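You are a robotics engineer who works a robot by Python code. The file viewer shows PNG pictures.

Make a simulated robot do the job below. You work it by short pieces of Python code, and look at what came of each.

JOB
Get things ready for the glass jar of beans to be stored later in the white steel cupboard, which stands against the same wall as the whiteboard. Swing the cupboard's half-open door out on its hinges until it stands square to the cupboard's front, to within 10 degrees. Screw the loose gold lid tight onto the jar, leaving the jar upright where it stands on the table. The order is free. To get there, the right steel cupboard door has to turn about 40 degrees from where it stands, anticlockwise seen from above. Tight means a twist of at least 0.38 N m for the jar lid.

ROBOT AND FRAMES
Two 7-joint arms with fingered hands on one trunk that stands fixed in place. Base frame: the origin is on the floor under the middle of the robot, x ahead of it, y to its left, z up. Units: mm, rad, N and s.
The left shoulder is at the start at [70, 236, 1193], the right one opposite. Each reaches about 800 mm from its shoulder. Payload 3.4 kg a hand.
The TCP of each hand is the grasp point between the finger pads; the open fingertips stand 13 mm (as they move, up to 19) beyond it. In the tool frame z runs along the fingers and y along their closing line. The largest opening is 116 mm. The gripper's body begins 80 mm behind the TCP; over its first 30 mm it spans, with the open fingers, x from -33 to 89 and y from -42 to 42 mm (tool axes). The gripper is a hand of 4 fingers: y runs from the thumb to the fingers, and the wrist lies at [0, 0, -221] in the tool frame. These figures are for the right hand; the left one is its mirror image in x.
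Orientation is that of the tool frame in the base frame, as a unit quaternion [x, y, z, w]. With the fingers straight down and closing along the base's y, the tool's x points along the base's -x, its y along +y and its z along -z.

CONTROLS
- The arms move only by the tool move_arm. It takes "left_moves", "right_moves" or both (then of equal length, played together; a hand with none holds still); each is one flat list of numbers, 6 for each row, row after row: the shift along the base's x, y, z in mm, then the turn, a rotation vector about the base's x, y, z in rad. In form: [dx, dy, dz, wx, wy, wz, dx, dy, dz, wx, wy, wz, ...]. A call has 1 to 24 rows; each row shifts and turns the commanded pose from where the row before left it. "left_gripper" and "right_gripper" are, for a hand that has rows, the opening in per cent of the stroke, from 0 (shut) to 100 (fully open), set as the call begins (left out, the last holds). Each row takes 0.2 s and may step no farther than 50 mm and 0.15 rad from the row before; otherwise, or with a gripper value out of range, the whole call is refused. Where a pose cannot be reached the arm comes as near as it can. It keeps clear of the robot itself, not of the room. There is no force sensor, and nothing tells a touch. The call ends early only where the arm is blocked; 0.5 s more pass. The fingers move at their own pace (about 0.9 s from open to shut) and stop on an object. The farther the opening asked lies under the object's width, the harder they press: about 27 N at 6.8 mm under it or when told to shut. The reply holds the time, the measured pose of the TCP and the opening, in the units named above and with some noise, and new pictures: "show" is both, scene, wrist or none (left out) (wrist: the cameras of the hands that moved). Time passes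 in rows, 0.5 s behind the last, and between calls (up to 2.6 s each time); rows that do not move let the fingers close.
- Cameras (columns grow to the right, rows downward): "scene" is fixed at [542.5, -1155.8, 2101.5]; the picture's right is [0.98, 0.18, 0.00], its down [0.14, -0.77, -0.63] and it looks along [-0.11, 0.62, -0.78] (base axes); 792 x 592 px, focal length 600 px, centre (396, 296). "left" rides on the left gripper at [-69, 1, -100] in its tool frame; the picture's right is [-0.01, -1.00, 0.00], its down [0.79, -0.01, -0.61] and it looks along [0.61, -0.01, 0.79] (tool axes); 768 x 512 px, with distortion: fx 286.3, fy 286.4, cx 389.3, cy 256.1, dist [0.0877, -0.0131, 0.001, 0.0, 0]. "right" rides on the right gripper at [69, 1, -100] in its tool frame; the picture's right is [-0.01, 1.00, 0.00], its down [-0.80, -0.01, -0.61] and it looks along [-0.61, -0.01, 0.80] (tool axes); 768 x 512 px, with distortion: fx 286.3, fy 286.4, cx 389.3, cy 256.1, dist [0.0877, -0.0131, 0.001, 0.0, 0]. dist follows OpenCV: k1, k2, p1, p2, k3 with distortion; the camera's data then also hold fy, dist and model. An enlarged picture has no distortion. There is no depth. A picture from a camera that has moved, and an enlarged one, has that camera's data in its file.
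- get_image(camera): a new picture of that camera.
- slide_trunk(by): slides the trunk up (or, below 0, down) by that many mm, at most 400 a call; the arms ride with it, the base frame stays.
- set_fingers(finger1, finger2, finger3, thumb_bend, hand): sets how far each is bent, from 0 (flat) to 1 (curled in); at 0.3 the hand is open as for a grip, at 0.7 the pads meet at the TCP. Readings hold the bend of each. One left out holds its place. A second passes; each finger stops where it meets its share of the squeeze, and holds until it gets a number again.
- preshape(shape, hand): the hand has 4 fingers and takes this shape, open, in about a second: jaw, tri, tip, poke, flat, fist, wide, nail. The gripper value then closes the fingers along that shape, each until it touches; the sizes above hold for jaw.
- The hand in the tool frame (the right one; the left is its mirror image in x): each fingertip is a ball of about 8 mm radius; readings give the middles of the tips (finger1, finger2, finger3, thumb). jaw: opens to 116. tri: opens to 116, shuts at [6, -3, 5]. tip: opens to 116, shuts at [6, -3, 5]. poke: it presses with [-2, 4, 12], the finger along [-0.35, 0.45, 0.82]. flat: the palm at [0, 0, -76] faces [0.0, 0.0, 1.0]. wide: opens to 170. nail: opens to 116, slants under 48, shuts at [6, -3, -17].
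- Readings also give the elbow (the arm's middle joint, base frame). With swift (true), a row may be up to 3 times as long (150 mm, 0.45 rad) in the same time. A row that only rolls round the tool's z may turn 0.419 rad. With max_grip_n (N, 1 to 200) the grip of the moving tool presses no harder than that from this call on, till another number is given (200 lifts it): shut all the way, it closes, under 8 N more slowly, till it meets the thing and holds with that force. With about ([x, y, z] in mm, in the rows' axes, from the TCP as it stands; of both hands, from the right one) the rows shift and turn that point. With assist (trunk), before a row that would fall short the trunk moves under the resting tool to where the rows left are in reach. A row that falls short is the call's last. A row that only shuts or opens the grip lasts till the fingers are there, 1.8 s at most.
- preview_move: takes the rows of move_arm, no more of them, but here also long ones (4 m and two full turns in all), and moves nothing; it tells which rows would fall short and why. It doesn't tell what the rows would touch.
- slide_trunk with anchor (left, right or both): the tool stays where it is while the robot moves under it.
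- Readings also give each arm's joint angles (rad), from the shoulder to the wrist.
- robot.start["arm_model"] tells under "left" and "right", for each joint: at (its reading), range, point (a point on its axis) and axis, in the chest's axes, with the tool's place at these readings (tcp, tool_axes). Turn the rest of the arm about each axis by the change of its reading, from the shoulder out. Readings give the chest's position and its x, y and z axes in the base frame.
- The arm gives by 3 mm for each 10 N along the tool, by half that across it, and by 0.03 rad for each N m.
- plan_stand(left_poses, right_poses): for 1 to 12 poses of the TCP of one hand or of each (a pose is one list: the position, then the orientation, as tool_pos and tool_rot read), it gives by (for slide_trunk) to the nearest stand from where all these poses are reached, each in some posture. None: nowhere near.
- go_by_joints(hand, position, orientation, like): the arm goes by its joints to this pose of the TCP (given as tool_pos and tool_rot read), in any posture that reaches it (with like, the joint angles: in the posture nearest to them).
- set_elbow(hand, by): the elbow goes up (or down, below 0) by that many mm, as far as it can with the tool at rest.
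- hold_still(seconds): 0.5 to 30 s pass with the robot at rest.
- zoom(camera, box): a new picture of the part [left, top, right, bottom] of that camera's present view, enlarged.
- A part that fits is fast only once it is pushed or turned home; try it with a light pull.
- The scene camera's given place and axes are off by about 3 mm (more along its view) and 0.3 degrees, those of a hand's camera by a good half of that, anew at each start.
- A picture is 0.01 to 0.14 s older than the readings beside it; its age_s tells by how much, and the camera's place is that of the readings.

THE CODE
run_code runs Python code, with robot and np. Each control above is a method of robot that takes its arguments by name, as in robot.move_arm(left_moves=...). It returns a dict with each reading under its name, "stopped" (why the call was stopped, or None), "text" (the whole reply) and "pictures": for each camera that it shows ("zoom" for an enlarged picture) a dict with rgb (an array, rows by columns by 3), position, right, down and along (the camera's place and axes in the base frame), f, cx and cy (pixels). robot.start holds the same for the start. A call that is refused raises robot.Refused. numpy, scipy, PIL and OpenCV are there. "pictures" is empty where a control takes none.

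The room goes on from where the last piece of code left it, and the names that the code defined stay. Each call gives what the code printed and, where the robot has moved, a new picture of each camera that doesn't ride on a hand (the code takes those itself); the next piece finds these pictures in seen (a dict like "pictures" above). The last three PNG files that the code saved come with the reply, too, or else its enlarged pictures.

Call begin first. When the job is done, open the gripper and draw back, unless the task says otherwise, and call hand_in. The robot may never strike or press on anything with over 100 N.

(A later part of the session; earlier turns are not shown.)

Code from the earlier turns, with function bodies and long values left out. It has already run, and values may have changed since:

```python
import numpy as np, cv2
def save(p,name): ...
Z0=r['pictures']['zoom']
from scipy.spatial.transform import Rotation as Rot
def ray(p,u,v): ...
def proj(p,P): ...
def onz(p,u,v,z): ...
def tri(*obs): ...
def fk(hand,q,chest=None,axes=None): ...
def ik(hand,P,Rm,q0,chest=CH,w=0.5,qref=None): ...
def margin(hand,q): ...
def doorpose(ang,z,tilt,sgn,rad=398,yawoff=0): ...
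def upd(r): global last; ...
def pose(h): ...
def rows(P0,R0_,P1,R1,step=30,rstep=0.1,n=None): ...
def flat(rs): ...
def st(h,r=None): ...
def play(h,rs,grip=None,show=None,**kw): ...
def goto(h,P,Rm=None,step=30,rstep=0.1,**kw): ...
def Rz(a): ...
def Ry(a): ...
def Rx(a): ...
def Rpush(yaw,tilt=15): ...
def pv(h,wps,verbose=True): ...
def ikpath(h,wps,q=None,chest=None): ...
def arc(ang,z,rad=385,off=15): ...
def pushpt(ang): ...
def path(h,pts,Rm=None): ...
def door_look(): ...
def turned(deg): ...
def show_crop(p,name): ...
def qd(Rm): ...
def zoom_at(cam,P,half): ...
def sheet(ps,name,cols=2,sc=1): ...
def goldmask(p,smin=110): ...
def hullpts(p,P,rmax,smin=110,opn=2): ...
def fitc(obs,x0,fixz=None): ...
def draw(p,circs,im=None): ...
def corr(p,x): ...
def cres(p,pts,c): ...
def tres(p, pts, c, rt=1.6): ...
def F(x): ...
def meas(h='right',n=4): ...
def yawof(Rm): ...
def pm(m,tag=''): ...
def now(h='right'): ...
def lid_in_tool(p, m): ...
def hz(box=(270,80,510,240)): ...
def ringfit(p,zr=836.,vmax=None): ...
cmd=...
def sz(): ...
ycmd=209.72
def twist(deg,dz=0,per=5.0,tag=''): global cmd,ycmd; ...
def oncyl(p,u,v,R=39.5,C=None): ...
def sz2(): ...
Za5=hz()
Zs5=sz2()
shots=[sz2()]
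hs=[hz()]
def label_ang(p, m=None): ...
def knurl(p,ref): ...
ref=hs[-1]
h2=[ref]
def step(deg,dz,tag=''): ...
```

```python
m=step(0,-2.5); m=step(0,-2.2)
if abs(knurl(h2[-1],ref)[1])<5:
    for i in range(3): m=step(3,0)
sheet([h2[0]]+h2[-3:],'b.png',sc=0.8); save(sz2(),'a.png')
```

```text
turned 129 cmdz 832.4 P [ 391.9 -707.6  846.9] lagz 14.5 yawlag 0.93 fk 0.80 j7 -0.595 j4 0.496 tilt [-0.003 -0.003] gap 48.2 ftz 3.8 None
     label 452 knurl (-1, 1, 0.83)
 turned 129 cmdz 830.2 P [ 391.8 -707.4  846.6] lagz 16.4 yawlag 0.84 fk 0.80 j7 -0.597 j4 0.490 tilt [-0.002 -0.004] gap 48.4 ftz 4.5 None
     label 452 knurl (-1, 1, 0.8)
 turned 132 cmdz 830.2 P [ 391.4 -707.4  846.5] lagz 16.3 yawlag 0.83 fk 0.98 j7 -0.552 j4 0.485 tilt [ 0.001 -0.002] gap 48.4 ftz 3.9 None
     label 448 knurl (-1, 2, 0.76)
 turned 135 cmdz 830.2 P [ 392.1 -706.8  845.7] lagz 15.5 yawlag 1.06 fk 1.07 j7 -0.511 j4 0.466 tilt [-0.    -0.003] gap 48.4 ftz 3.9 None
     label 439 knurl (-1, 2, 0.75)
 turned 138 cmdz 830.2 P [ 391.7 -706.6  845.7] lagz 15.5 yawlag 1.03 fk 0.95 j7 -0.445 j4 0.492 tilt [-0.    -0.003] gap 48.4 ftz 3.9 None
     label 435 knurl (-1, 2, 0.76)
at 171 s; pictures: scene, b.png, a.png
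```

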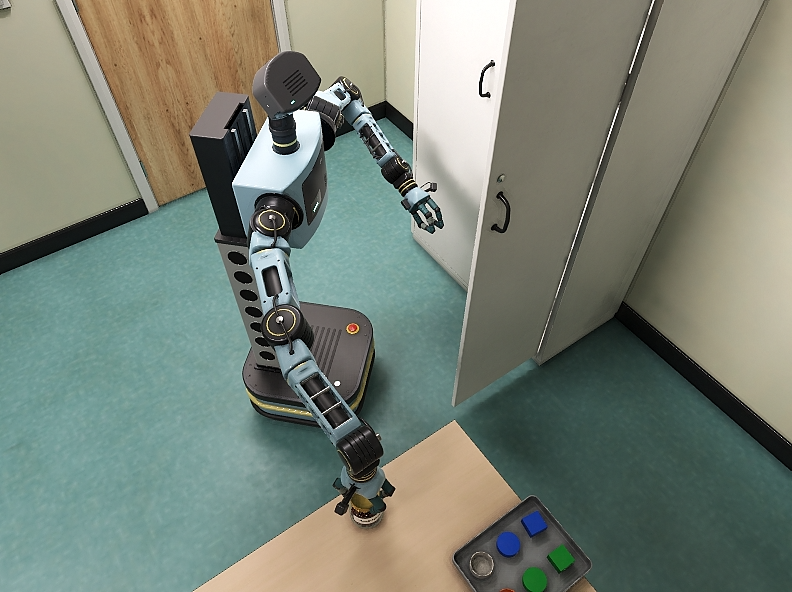

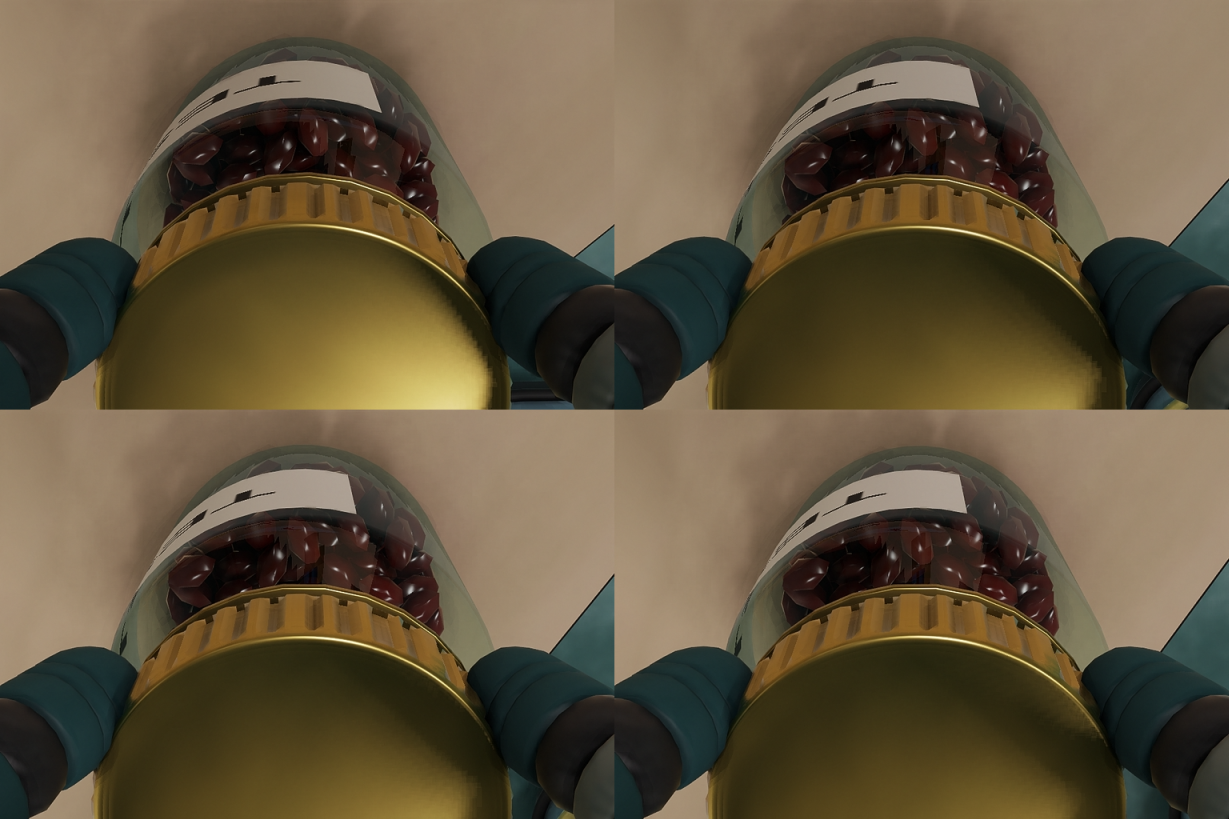

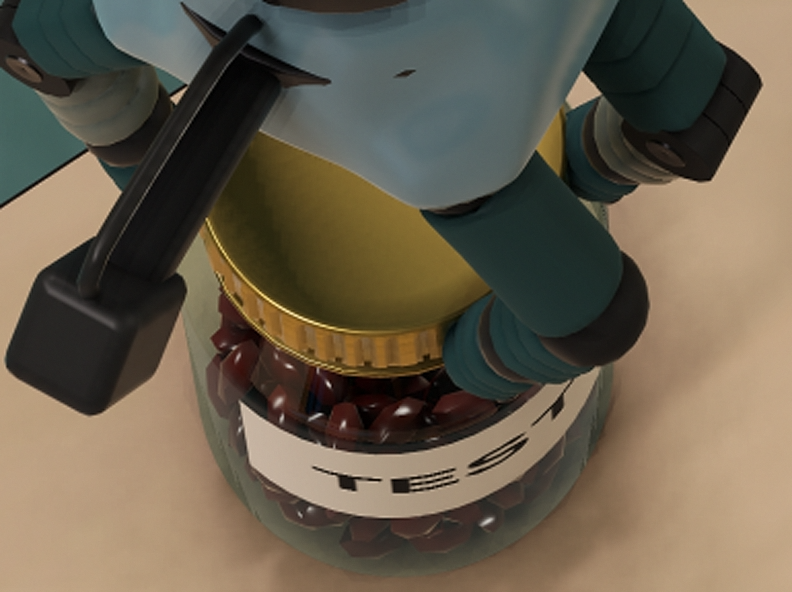

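```python
for i in range(5): m=step(4,0)
sheet([h2[0]]+h2[-3:],'b.png',sc=0.8); save(sz2(),'a.png')
```

```text
turned 142 cmdz 830.2 P [ 390.2 -707.2  846.2] lagz 16.0 yawlag 0.93 fk 1.15 j7 -0.372 j4 0.504 tilt [ 0.002 -0.003] gap 48.4 ftz 3.9 None
     label 435 knurl (-1, 2, 0.72)
 turned 146 cmdz 830.2 P [ 390.4 -707.   846.2] lagz 16.0 yawlag 1.27 fk 1.26 j7 -0.309 j4 0.494 tilt [ 0.    -0.004] gap 48.4 ftz 3.9 None
     label 435 knurl (-1, 2, 0.64)
 turned 150 cmdz 830.2 P [ 389.4 -706.2  845.4] lagz 15.2 yawlag 1.21 fk 1.22 j7 -0.232 j4 0.508 tilt [ 0.002 -0.003] gap 48.4 ftz 3.9 None
     label 434 knurl (-1, 2, 0.64)
 turned 154 cmdz 830.2 P [ 389.3 -706.3  845.4] lagz 15.2 yawlag 1.51 fk 1.44 j7 -0.169 j4 0.503 tilt [ 0.003 -0.001] gap 48.4 ftz 3.9 None
     label 434 knurl (1, 3, 0.59)
 turned 158 cmdz 830.2 P [ 389.6 -706.3  845.3] lagz 15.1 yawlag 1.36 fk 1.32 j7 -0.106 j4 0.482 tilt [-0.001 -0.003] gap 48.4 ftz 3.9 None
     label 434 knurl (0, 3, 0.57)
at 175 s; pictures: scene, b.png, a.png
```

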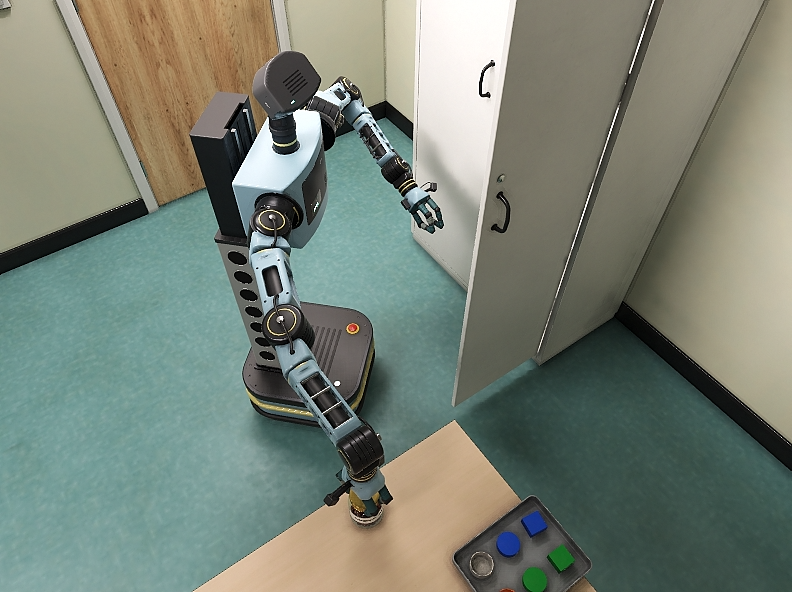

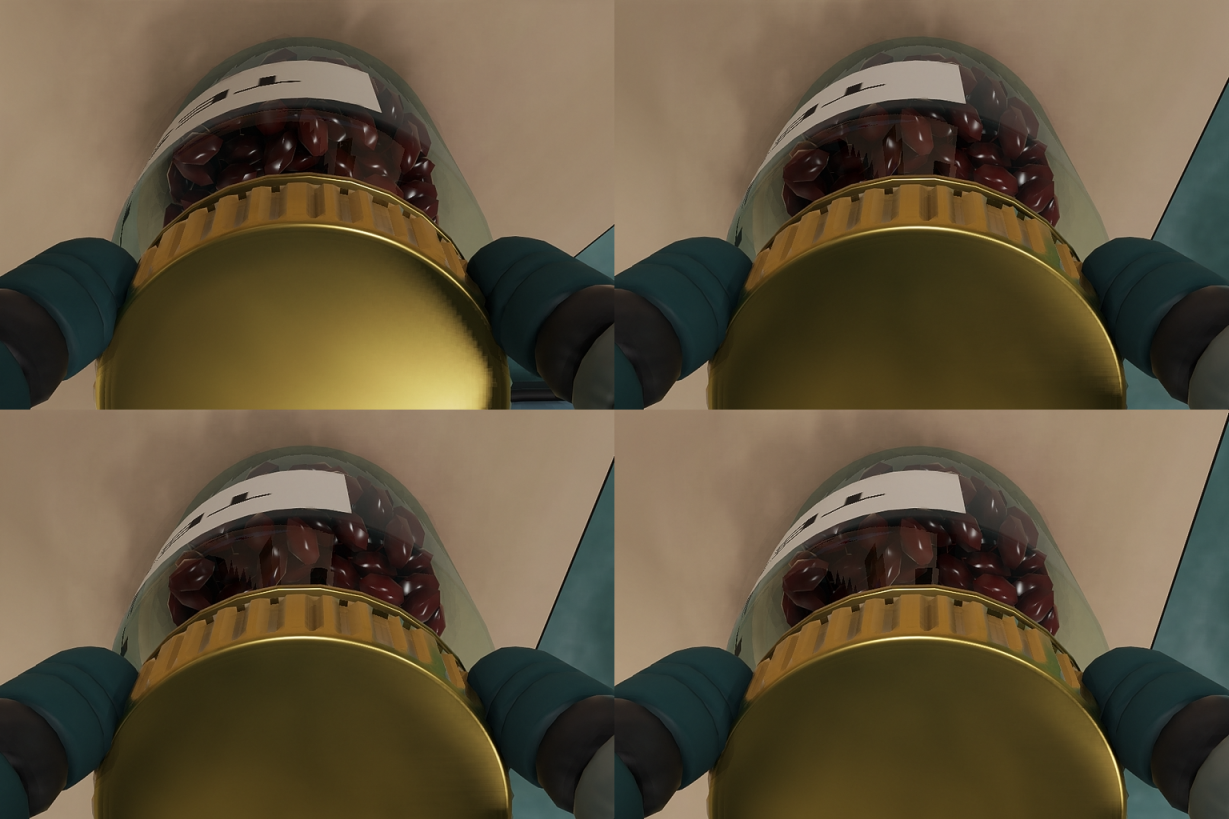

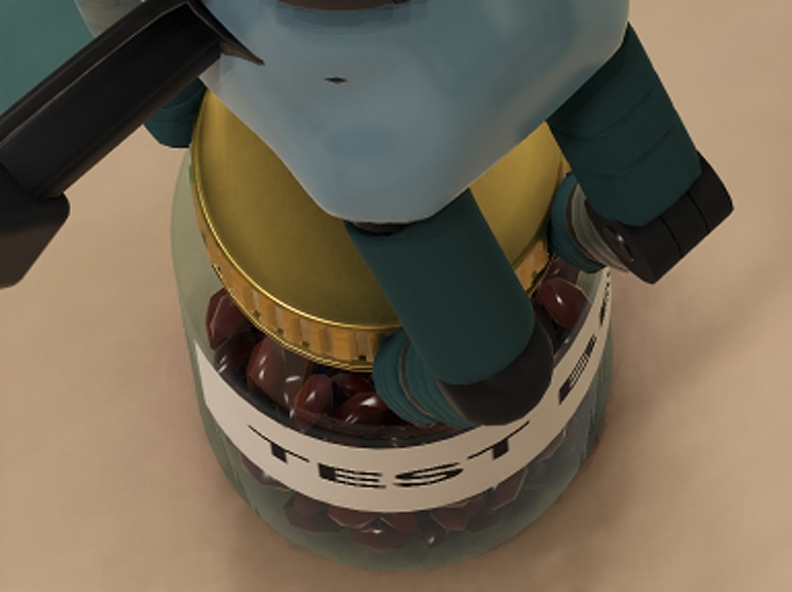

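```python
m=step(0,7); m=step(0,7.3); m=step(0,0.8)
play('right',[[0]*6]*2,grip=68); m=twist(0,0,tag='open'); m=twist(0,6,tag='up')
m=twist(3,0,tag='free cw'); m=twist(3,0,tag='free cw'); m=twist(-6,0,tag='free ccw')
Zt=hz(); 
m=twist(-125,0,per=8,tag='back')
Zs6=sz2(); sheet([Zt,Zs6],'a.png')
```

```text
turned 158 cmdz 837.2 P [ 391.6 -706.7  846.3] lagz 9.1 yawlag 0.74 fk 0.62 j7 -0.082 j4 0.508 tilt [-0.005  0.002] gap 48.1 ftz 3.9 None
     label 436 knurl (3, 2, 0.62)
 turned 158 cmdz 844.5 P [ 393.4 -710.   845.8] lagz 1.3 yawlag 0.49 fk 0.56 j7 -0.079 j4 0.510 tilt [-0.004  0.   ] gap 48.1 ftz 3.9 None
     label 435 knurl (1, 0, 0.6)
 turned 158 cmdz 845.3 P [ 393.3 -710.   845.9] lagz 0.6 yawlag 0.49 fk 0.54 j7 -0.072 j4 0.524 tilt [-0.004  0.   ] gap 48.1 ftz 3.9 None
     label 435 knurl (2, 0, 0.62)
open turned 158 cmdz 845.3 P [ 393.1 -710.2  845.7] lagz 0.4 yawlag 0.49 fk 0.54 j7 -0.070 j4 0.527 tilt [-0.003 -0.004] gap 79.4 ftz 4.4 None
up turned 158 cmdz 851.3 P [ 392.8 -709.5  852.7] lagz 1.4 yawlag 0.49 fk 0.37 j7 -0.073 j4 0.520 tilt [-0.003 -0.004] gap 79.4 ftz 4.4 None
free cw turned 161 cmdz 851.3 P [ 392.6 -709.7  852.9] lagz 1.6 yawlag 0.46 fk 0.39 j7 -0.024 j4 0.511 tilt [-0.006 -0.001] gap 79.4 ftz 4.4 None
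free cw turned 164 cmdz 851.3 P [ 392.4 -709.9  852.8] lagz 1.5 yawlag 0.33 fk 0.22 j7 0.026 j4 0.503 tilt [-0.006 -0.001] gap 79.4 ftz 4.4 None
free ccw turned 158 cmdz 851.3 P [ 392.7 -709.2  852.5] lagz 1.2 yawlag 0.39 fk 0.38 j7 -0.082 j4 0.497 tilt [-0.01   0.002] gap 79.4 ftz 4.4 None
back turned 33 cmdz 851.3 P [ 392.1 -709.6  853.6] lagz 2.3 yawlag 0.42 fk 0.42 j7 -2.243 j4 0.539 tilt [-0.002 -0.002] gap 79.4 ftz 4.4 None
at 188 s; pictures: scene, a.png
```

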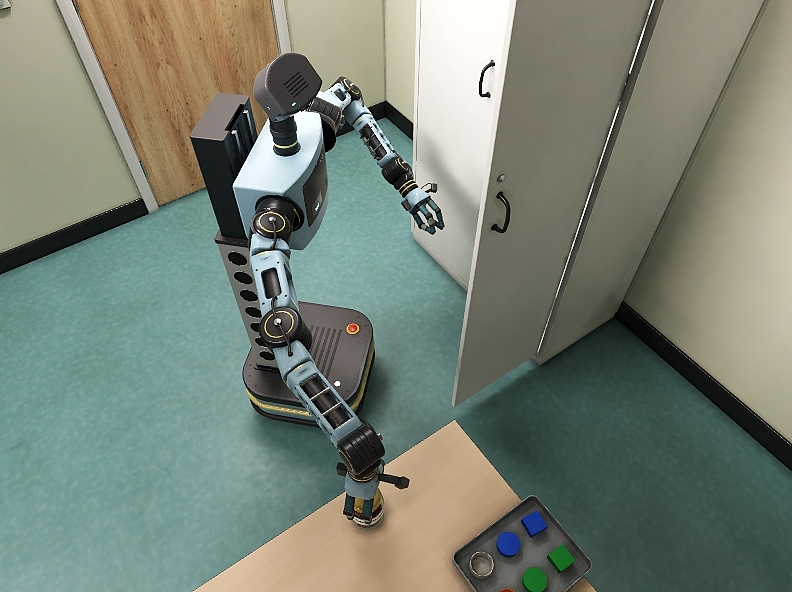

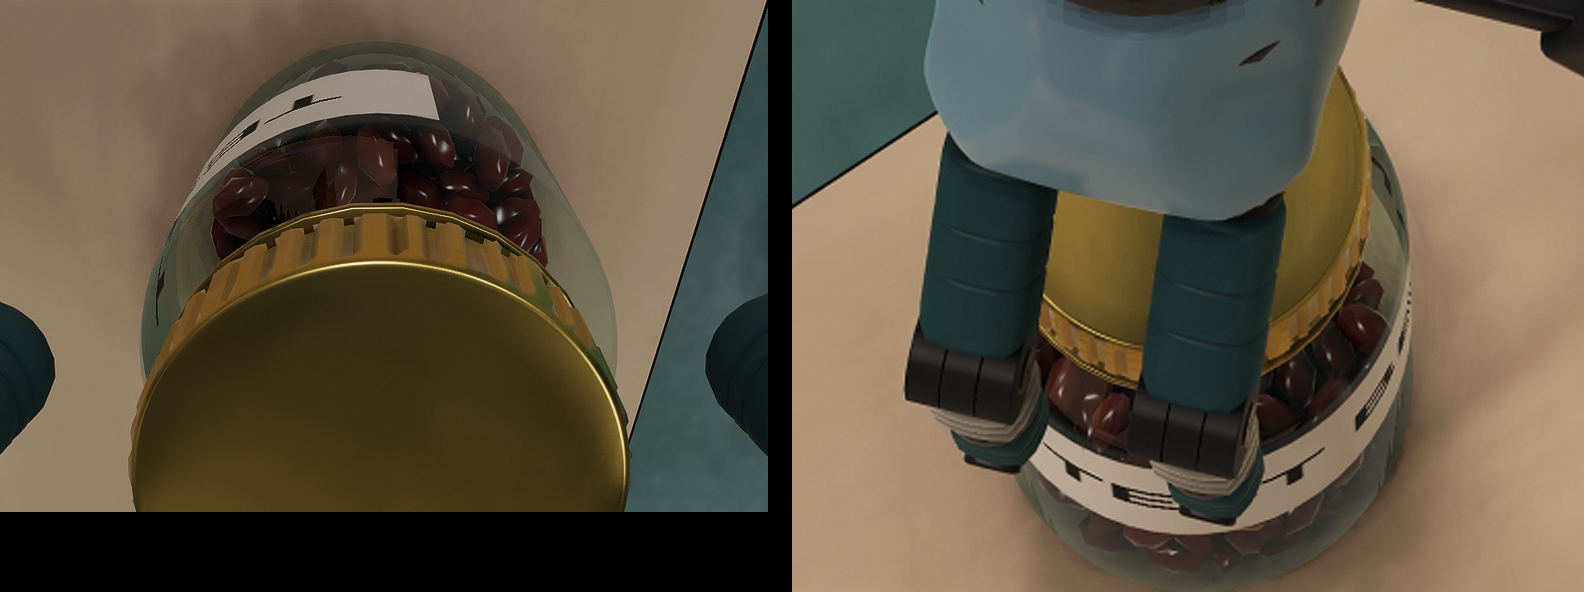

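```python
m=twist(0,-5.8,tag='down')
play('right',[[0]*6]*5,grip=0,max_grip_n=8); play('right',[[0]*6]*3,grip=0,max_grip_n=200)
m=twist(0,0,tag='grip'); yg=ycmd; zg=m['P'][2]
A0=hz(); ref=A0
m=twist(0,(zg-8)-cmd,tag='press'); m=twist(0,-8.5,tag='press')
A1=hz(); hh=[A0,A1]
def jarshift(p,r0):
    a=cv2.cvtColor(np.asarray(p['rgb']).astype(np.uint8),cv2.COLOR_RGB2GRAY).astype(np.float32); b=cv2.cvtColor(np.asarray(r0['rgb']).astype(np.uint8),cv2.COLOR_RGB2GRAY).astype(np.float32)
    res=cv2.matchTemplate(a[65:125,280:490],b[78:112,325:445],cv2.TM_CCOEFF_NORMED); _,mx,_,loc=cv2.minMaxLoc(res); return loc[0]-45,loc[1]-13,round(mx,2)
for i in range(5):
    m=twist(4,0,per=2); p=hz(); hh.append(p); print('     jar',jarshift(p,A1),'knurl',knurl(p,A1))
sheet([hh[0],hh[1],hh[3],hh[-1]],'b.png',sc=0.8)
```

```text
down turned 33 cmdz 845.5 P [ 394.5 -710.1  847.7] lagz 2.2 yawlag 0.42 fk 0.31 j7 -2.255 j4 0.511 tilt [-0.002  0.   ] gap 79.4 ftz 4.4 None
grip turned 33 cmdz 845.5 P [ 394.4 -710.3  847.2] lagz 1.7 yawlag 0.42 fk 0.31 j7 -2.253 j4 0.513 tilt [-0.004 -0.002] gap 47.2 ftz 4.6 None
press turned 33 cmdz 839.2 P [ 392.2 -709.   845.9] lagz 6.7 yawlag 0.19 fk 0.25 j7 -2.253 j4 0.510 tilt [-0.002 -0.006] gap 46.8 ftz 4.2 None
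press turned 33 cmdz 830.7 P [ 392.3 -708.6  846.1] lagz 15.4 yawlag 0.42 fk 0.59 j7 -2.258 j4 0.510 tilt [-0.   -0.01] gap 46.8 ftz 4.2 None
 turned 37 cmdz 830.7 P [ 391.8 -708.6  846.1] lagz 15.4 yawlag 0.86 fk 0.91 j7 -2.194 j4 0.511 tilt [ 0.001 -0.01 ] gap 46.8 ftz 4.4 None
     jar (-1, 2, 0.95) knurl (0, 2, 0.96)
 turned 41 cmdz 830.7 P [ 391.1 -708.2  844.7] lagz 14.0 yawlag 1.07 fk 1.23 j7 -2.126 j4 0.517 tilt [-0.001 -0.01 ] gap 46.8 ftz 4.4 None
     jar (-2, 3, 0.93) knurl (0, 3, 0.93)
 turned 45 cmdz 830.7 P [ 391.2 -706.6  843.7] lagz 13.0 yawlag 1.14 fk 1.16 j7 -2.059 j4 0.508 tilt [-0.003 -0.01 ] gap 46.8 ftz 4.4 None
     jar (0, 3, 0.92) knurl (0, 4, 0.91)
 turned 49 cmdz 830.7 P [ 392.8 -705.3  844.9] lagz 14.2 yawlag 1.09 fk 1.19 j7 -1.976 j4 0.534 tilt [ 0.002 -0.012] gap 46.8 ftz 4.4 None
     jar (-4, 5, 0.88) knurl (-1, 4, 0.89)
 turned 53 cmdz 830.7 P [ 393.  -705.8  844.9] lagz 14.2 yawlag 1.02 fk 1.17 j7 -1.922 j4 0.504 tilt [-0.001 -0.006] gap 46.8 ftz 4.4 None
     jar (1, 3, 0.88) knurl (-3, 4, 0.88)
at 201 s; pictures: scene, b.png
```

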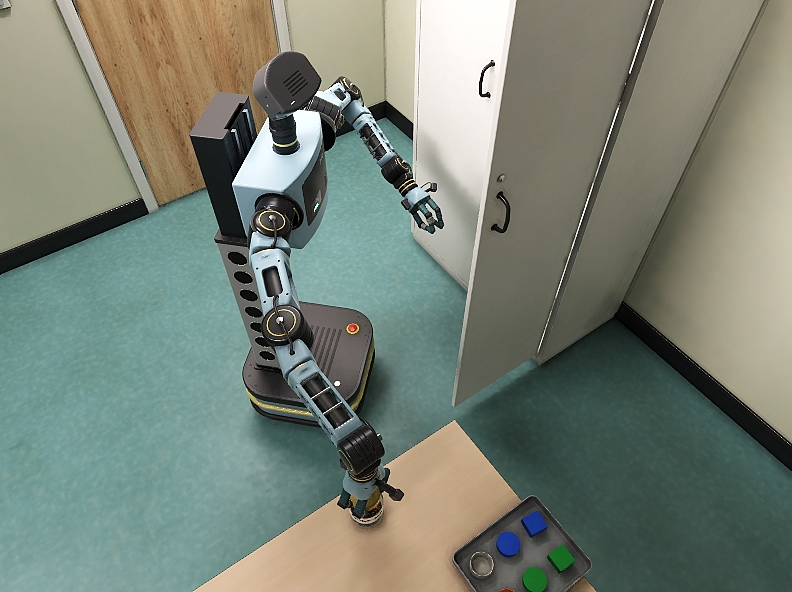

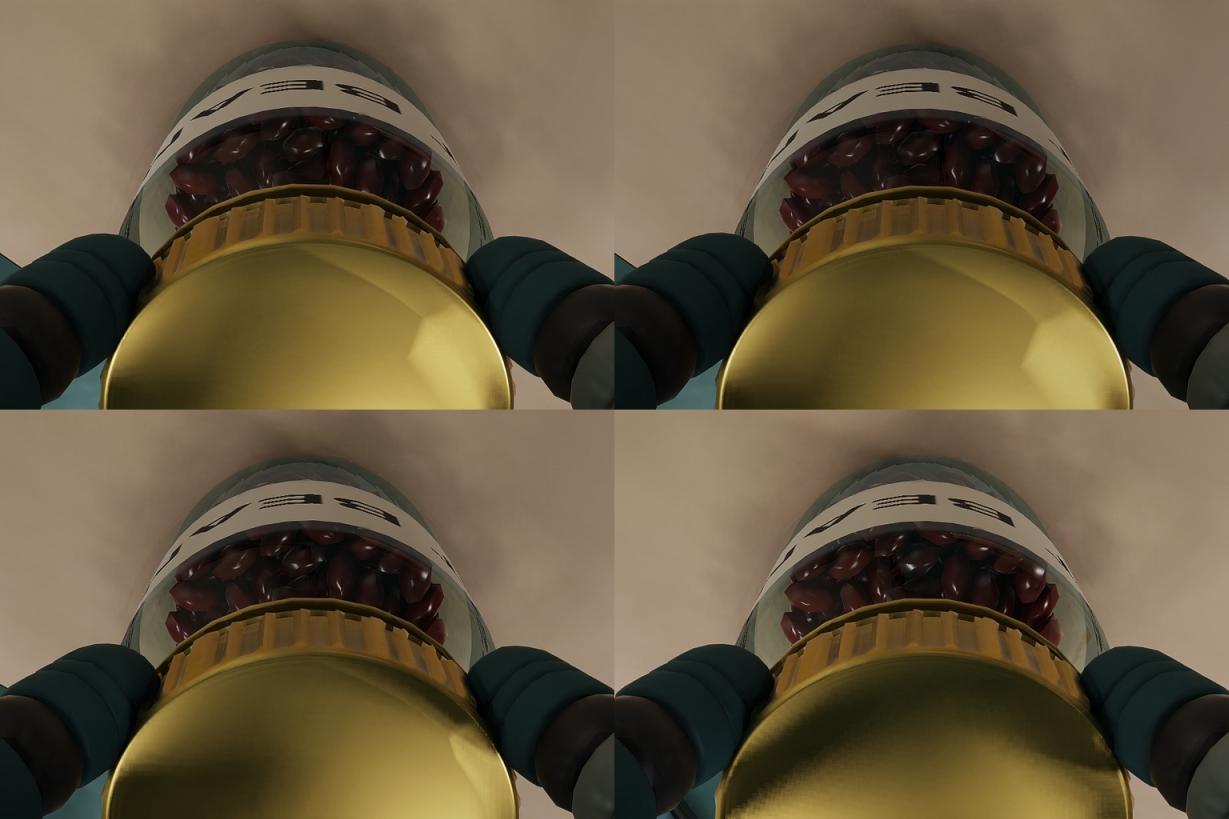

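```python
m=twist(0,6.5); m=twist(0,6.0); m=twist(0,0)
for i in range(3):
    m=twist(76,0,per=4); p=hz(); print('     jar',jarshift(p,A1),'knurl',knurl(p,A1))
sheet([p,sz2()],'a.png')
```

```text
turned 53 cmdz 837.2 P [ 392.4 -707.8  844.4] lagz 7.2 yawlag 0.21 fk 0.43 j7 -1.906 j4 0.511 tilt [-0.003 -0.004] gap 46.7 ftz 4.5 None
 turned 53 cmdz 843.2 P [ 393.8 -707.5  845.8] lagz 2.6 yawlag 0.32 fk 0.31 j7 -1.902 j4 0.518 tilt [-0.002  0.002] gap 46.7 ftz 4.5 None
 turned 53 cmdz 843.2 P [ 393.7 -707.5  845.8] lagz 2.6 yawlag 0.32 fk 0.32 j7 -1.902 j4 0.518 tilt [-0.002  0.   ] gap 46.7 ftz 4.5 None
 turned 129 cmdz 843.2 P [ 393.5 -711.6  844.1] lagz 0.9 yawlag 0.68 fk 0.59 j7 -0.592 j4 0.496 tilt [-0.007  0.002] gap 46.7 ftz 4.5 None
     jar (1, -2, 0.93) knurl (0, -1, 0.58)
 turned 205 cmdz 843.2 P [ 393.7 -711.3  843.8] lagz 0.6 yawlag 0.55 fk 0.59 j7 0.728 j4 0.489 tilt [-0.     0.006] gap 46.7 ftz 4.5 None
     jar (0, 0, 0.89) knurl (1, 0, 0.6)
 turned 281 cmdz 843.2 P [ 394.5 -709.9  845.5] lagz 2.3 yawlag 0.50 fk 0.43 j7 2.065 j4 0.510 tilt [0.007 0.003] gap 46.7 ftz 4.3 None
     jar (1, -1, 0.93) knurl (7, 2, 0.56)
at 218 s; pictures: scene, a.png
```

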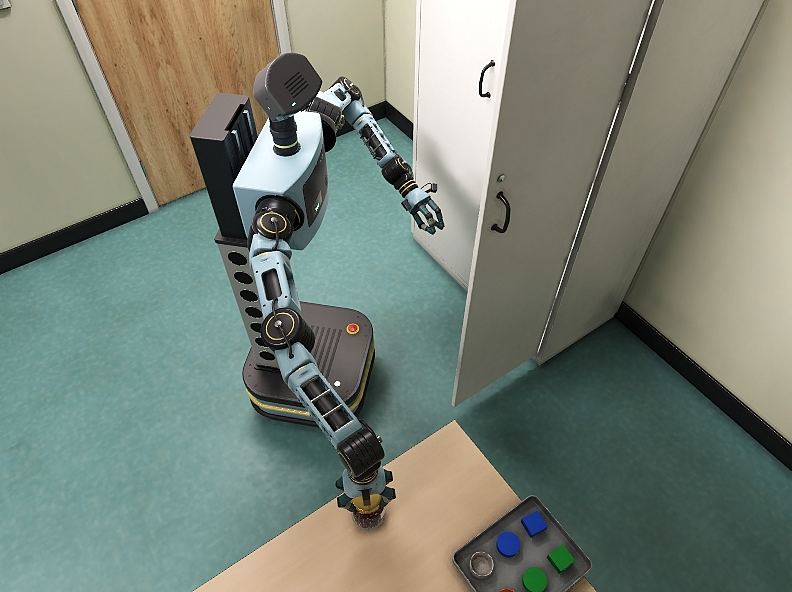

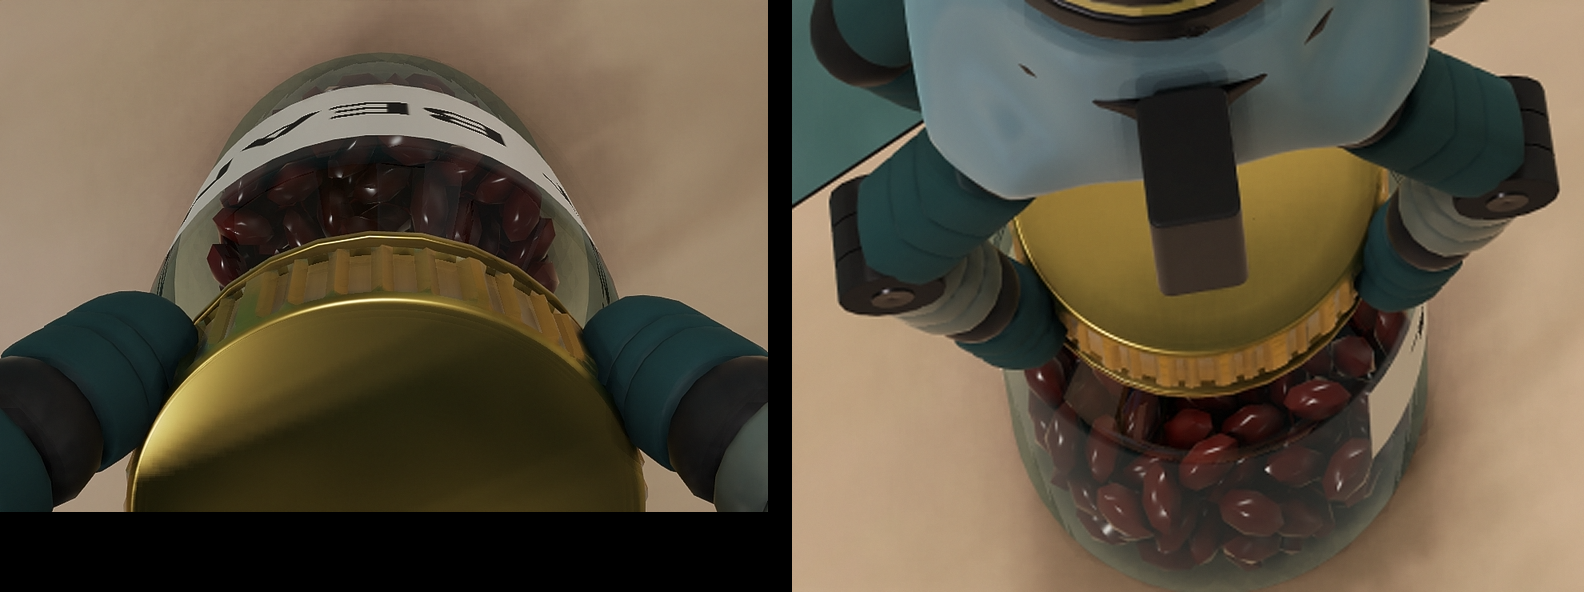

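```python
m=twist(0,1.5); play('right',[[0]*6]*3,grip=75)
play('right',[[0,0,10,0,0,0]]*4+[[0]*6])
r=upd(robot.slide_trunk(by=30)); st('right')
Pb=np.array([350,-590,915.])
print(pv('right',[(Pb,pose('right')[1])]))
goto('right',Pb,step=20,grip=100); st('right')
Zfin=zoom_at('right',[393,-710,805],75)
goto('right',[330,-500,1000],step=25); st('right')
play('left',[[0]*6]*2,grip=100); st('left')
Zs=robot.zoom(camera='scene',box=[320,430,480,550])['pictures']['zoom']
Zg=door_look()
pts=hullpts(Zfin,[393,-710,848.5],36,opn=5); 
ps=hullpts(Zs,[394,-712,848.5],36,opn=5)
print('lid top, scene',fitc([(Zs,ps[ps[:,1]<340])],[394,-712,848.5,31.6],848.5))
save(Zfin,'b.png'); sheet([Z0,Zs],'c.png')
```

```text
turned 281 cmdz 844.7 P [ 392.9 -710.5  845.3] lagz 0.6 yawlag 0.40 fk 0.38 j7 2.065 j4 0.513 tilt [0.003 0.005] gap 46.7 ftz 4.3 None
t=223.0 right P=[ 392.9 -710.2  916.7] z=[ 0.002  0.006 -1.   ] y=[0.945 0.328 0.004] gap=86.3 q=[ 1.365  1.225 -1.011  0.52  -1.92   1.686  2.061] elbow=[183.6, -482.2, 1110.9] stopped=None
every row is in reach
t=225.0 right P=[ 350.8 -590.1  915. ] z=[ 0.002  0.003 -1.   ] y=[0.945 0.328 0.003] gap=115.8 q=[ 1.021  1.761 -1.072  1.567 -1.47   1.525  2.635] elbow=[54.4, -508.0, 1147.7] stopped=None
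t=226.9 right P=[ 329.5 -499.3 1000.8] z=[ 0.003  0.    -1.   ] y=[0.944 0.329 0.003] gap=115.7 q=[ 1.093  1.862 -0.878  1.908 -1.365  1.738  2.916] elbow=[26.0, -500.7, 1164.9] stopped=None
t=228.0 left P=[422.1 179.1 809. ] z=[ 0.69  -0.585 -0.426] y=[-0.325  0.275 -0.905] gap=116.3 q=[-0.403  1.265 -0.346  2.241  0.014 -0.12  -2.283] elbow=[56.9, 496.3, 1026.9] stopped=None
lid top, scene (array([ 395.049, -710.458,  848.5  ,   31.791]), np.float64(0.15133557977878453))
at 228 s; pictures: scene, a.png, b.png, c.png
```

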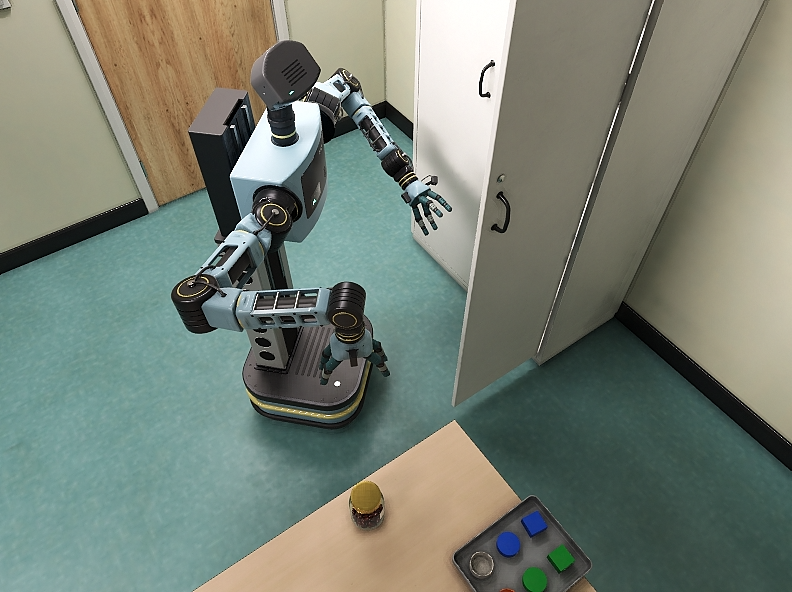

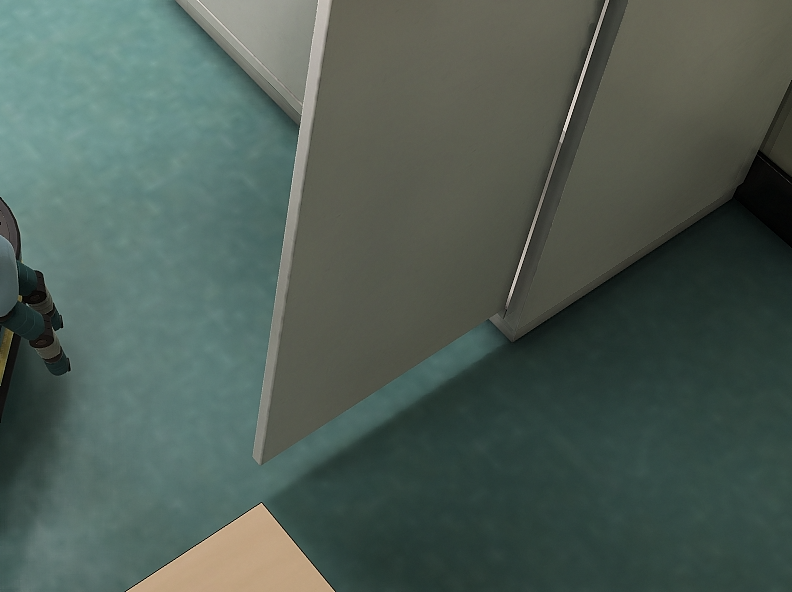

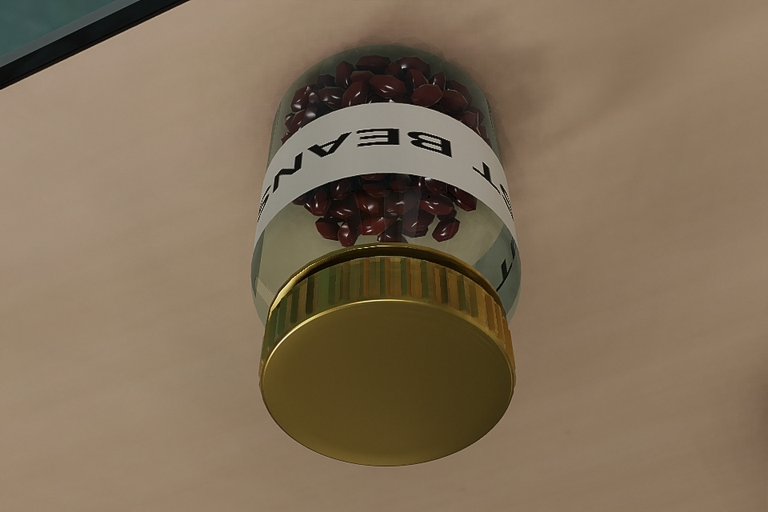

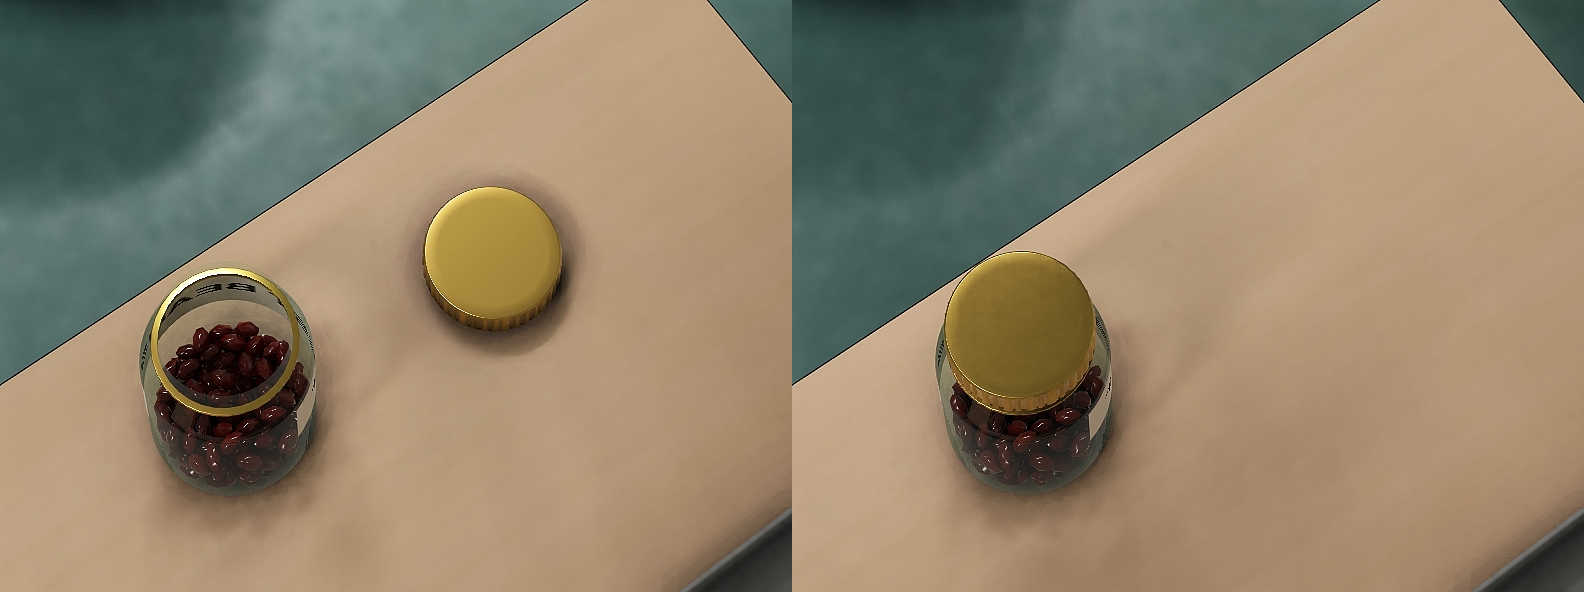

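Request:
hand_in()

```text
Handed in.
```

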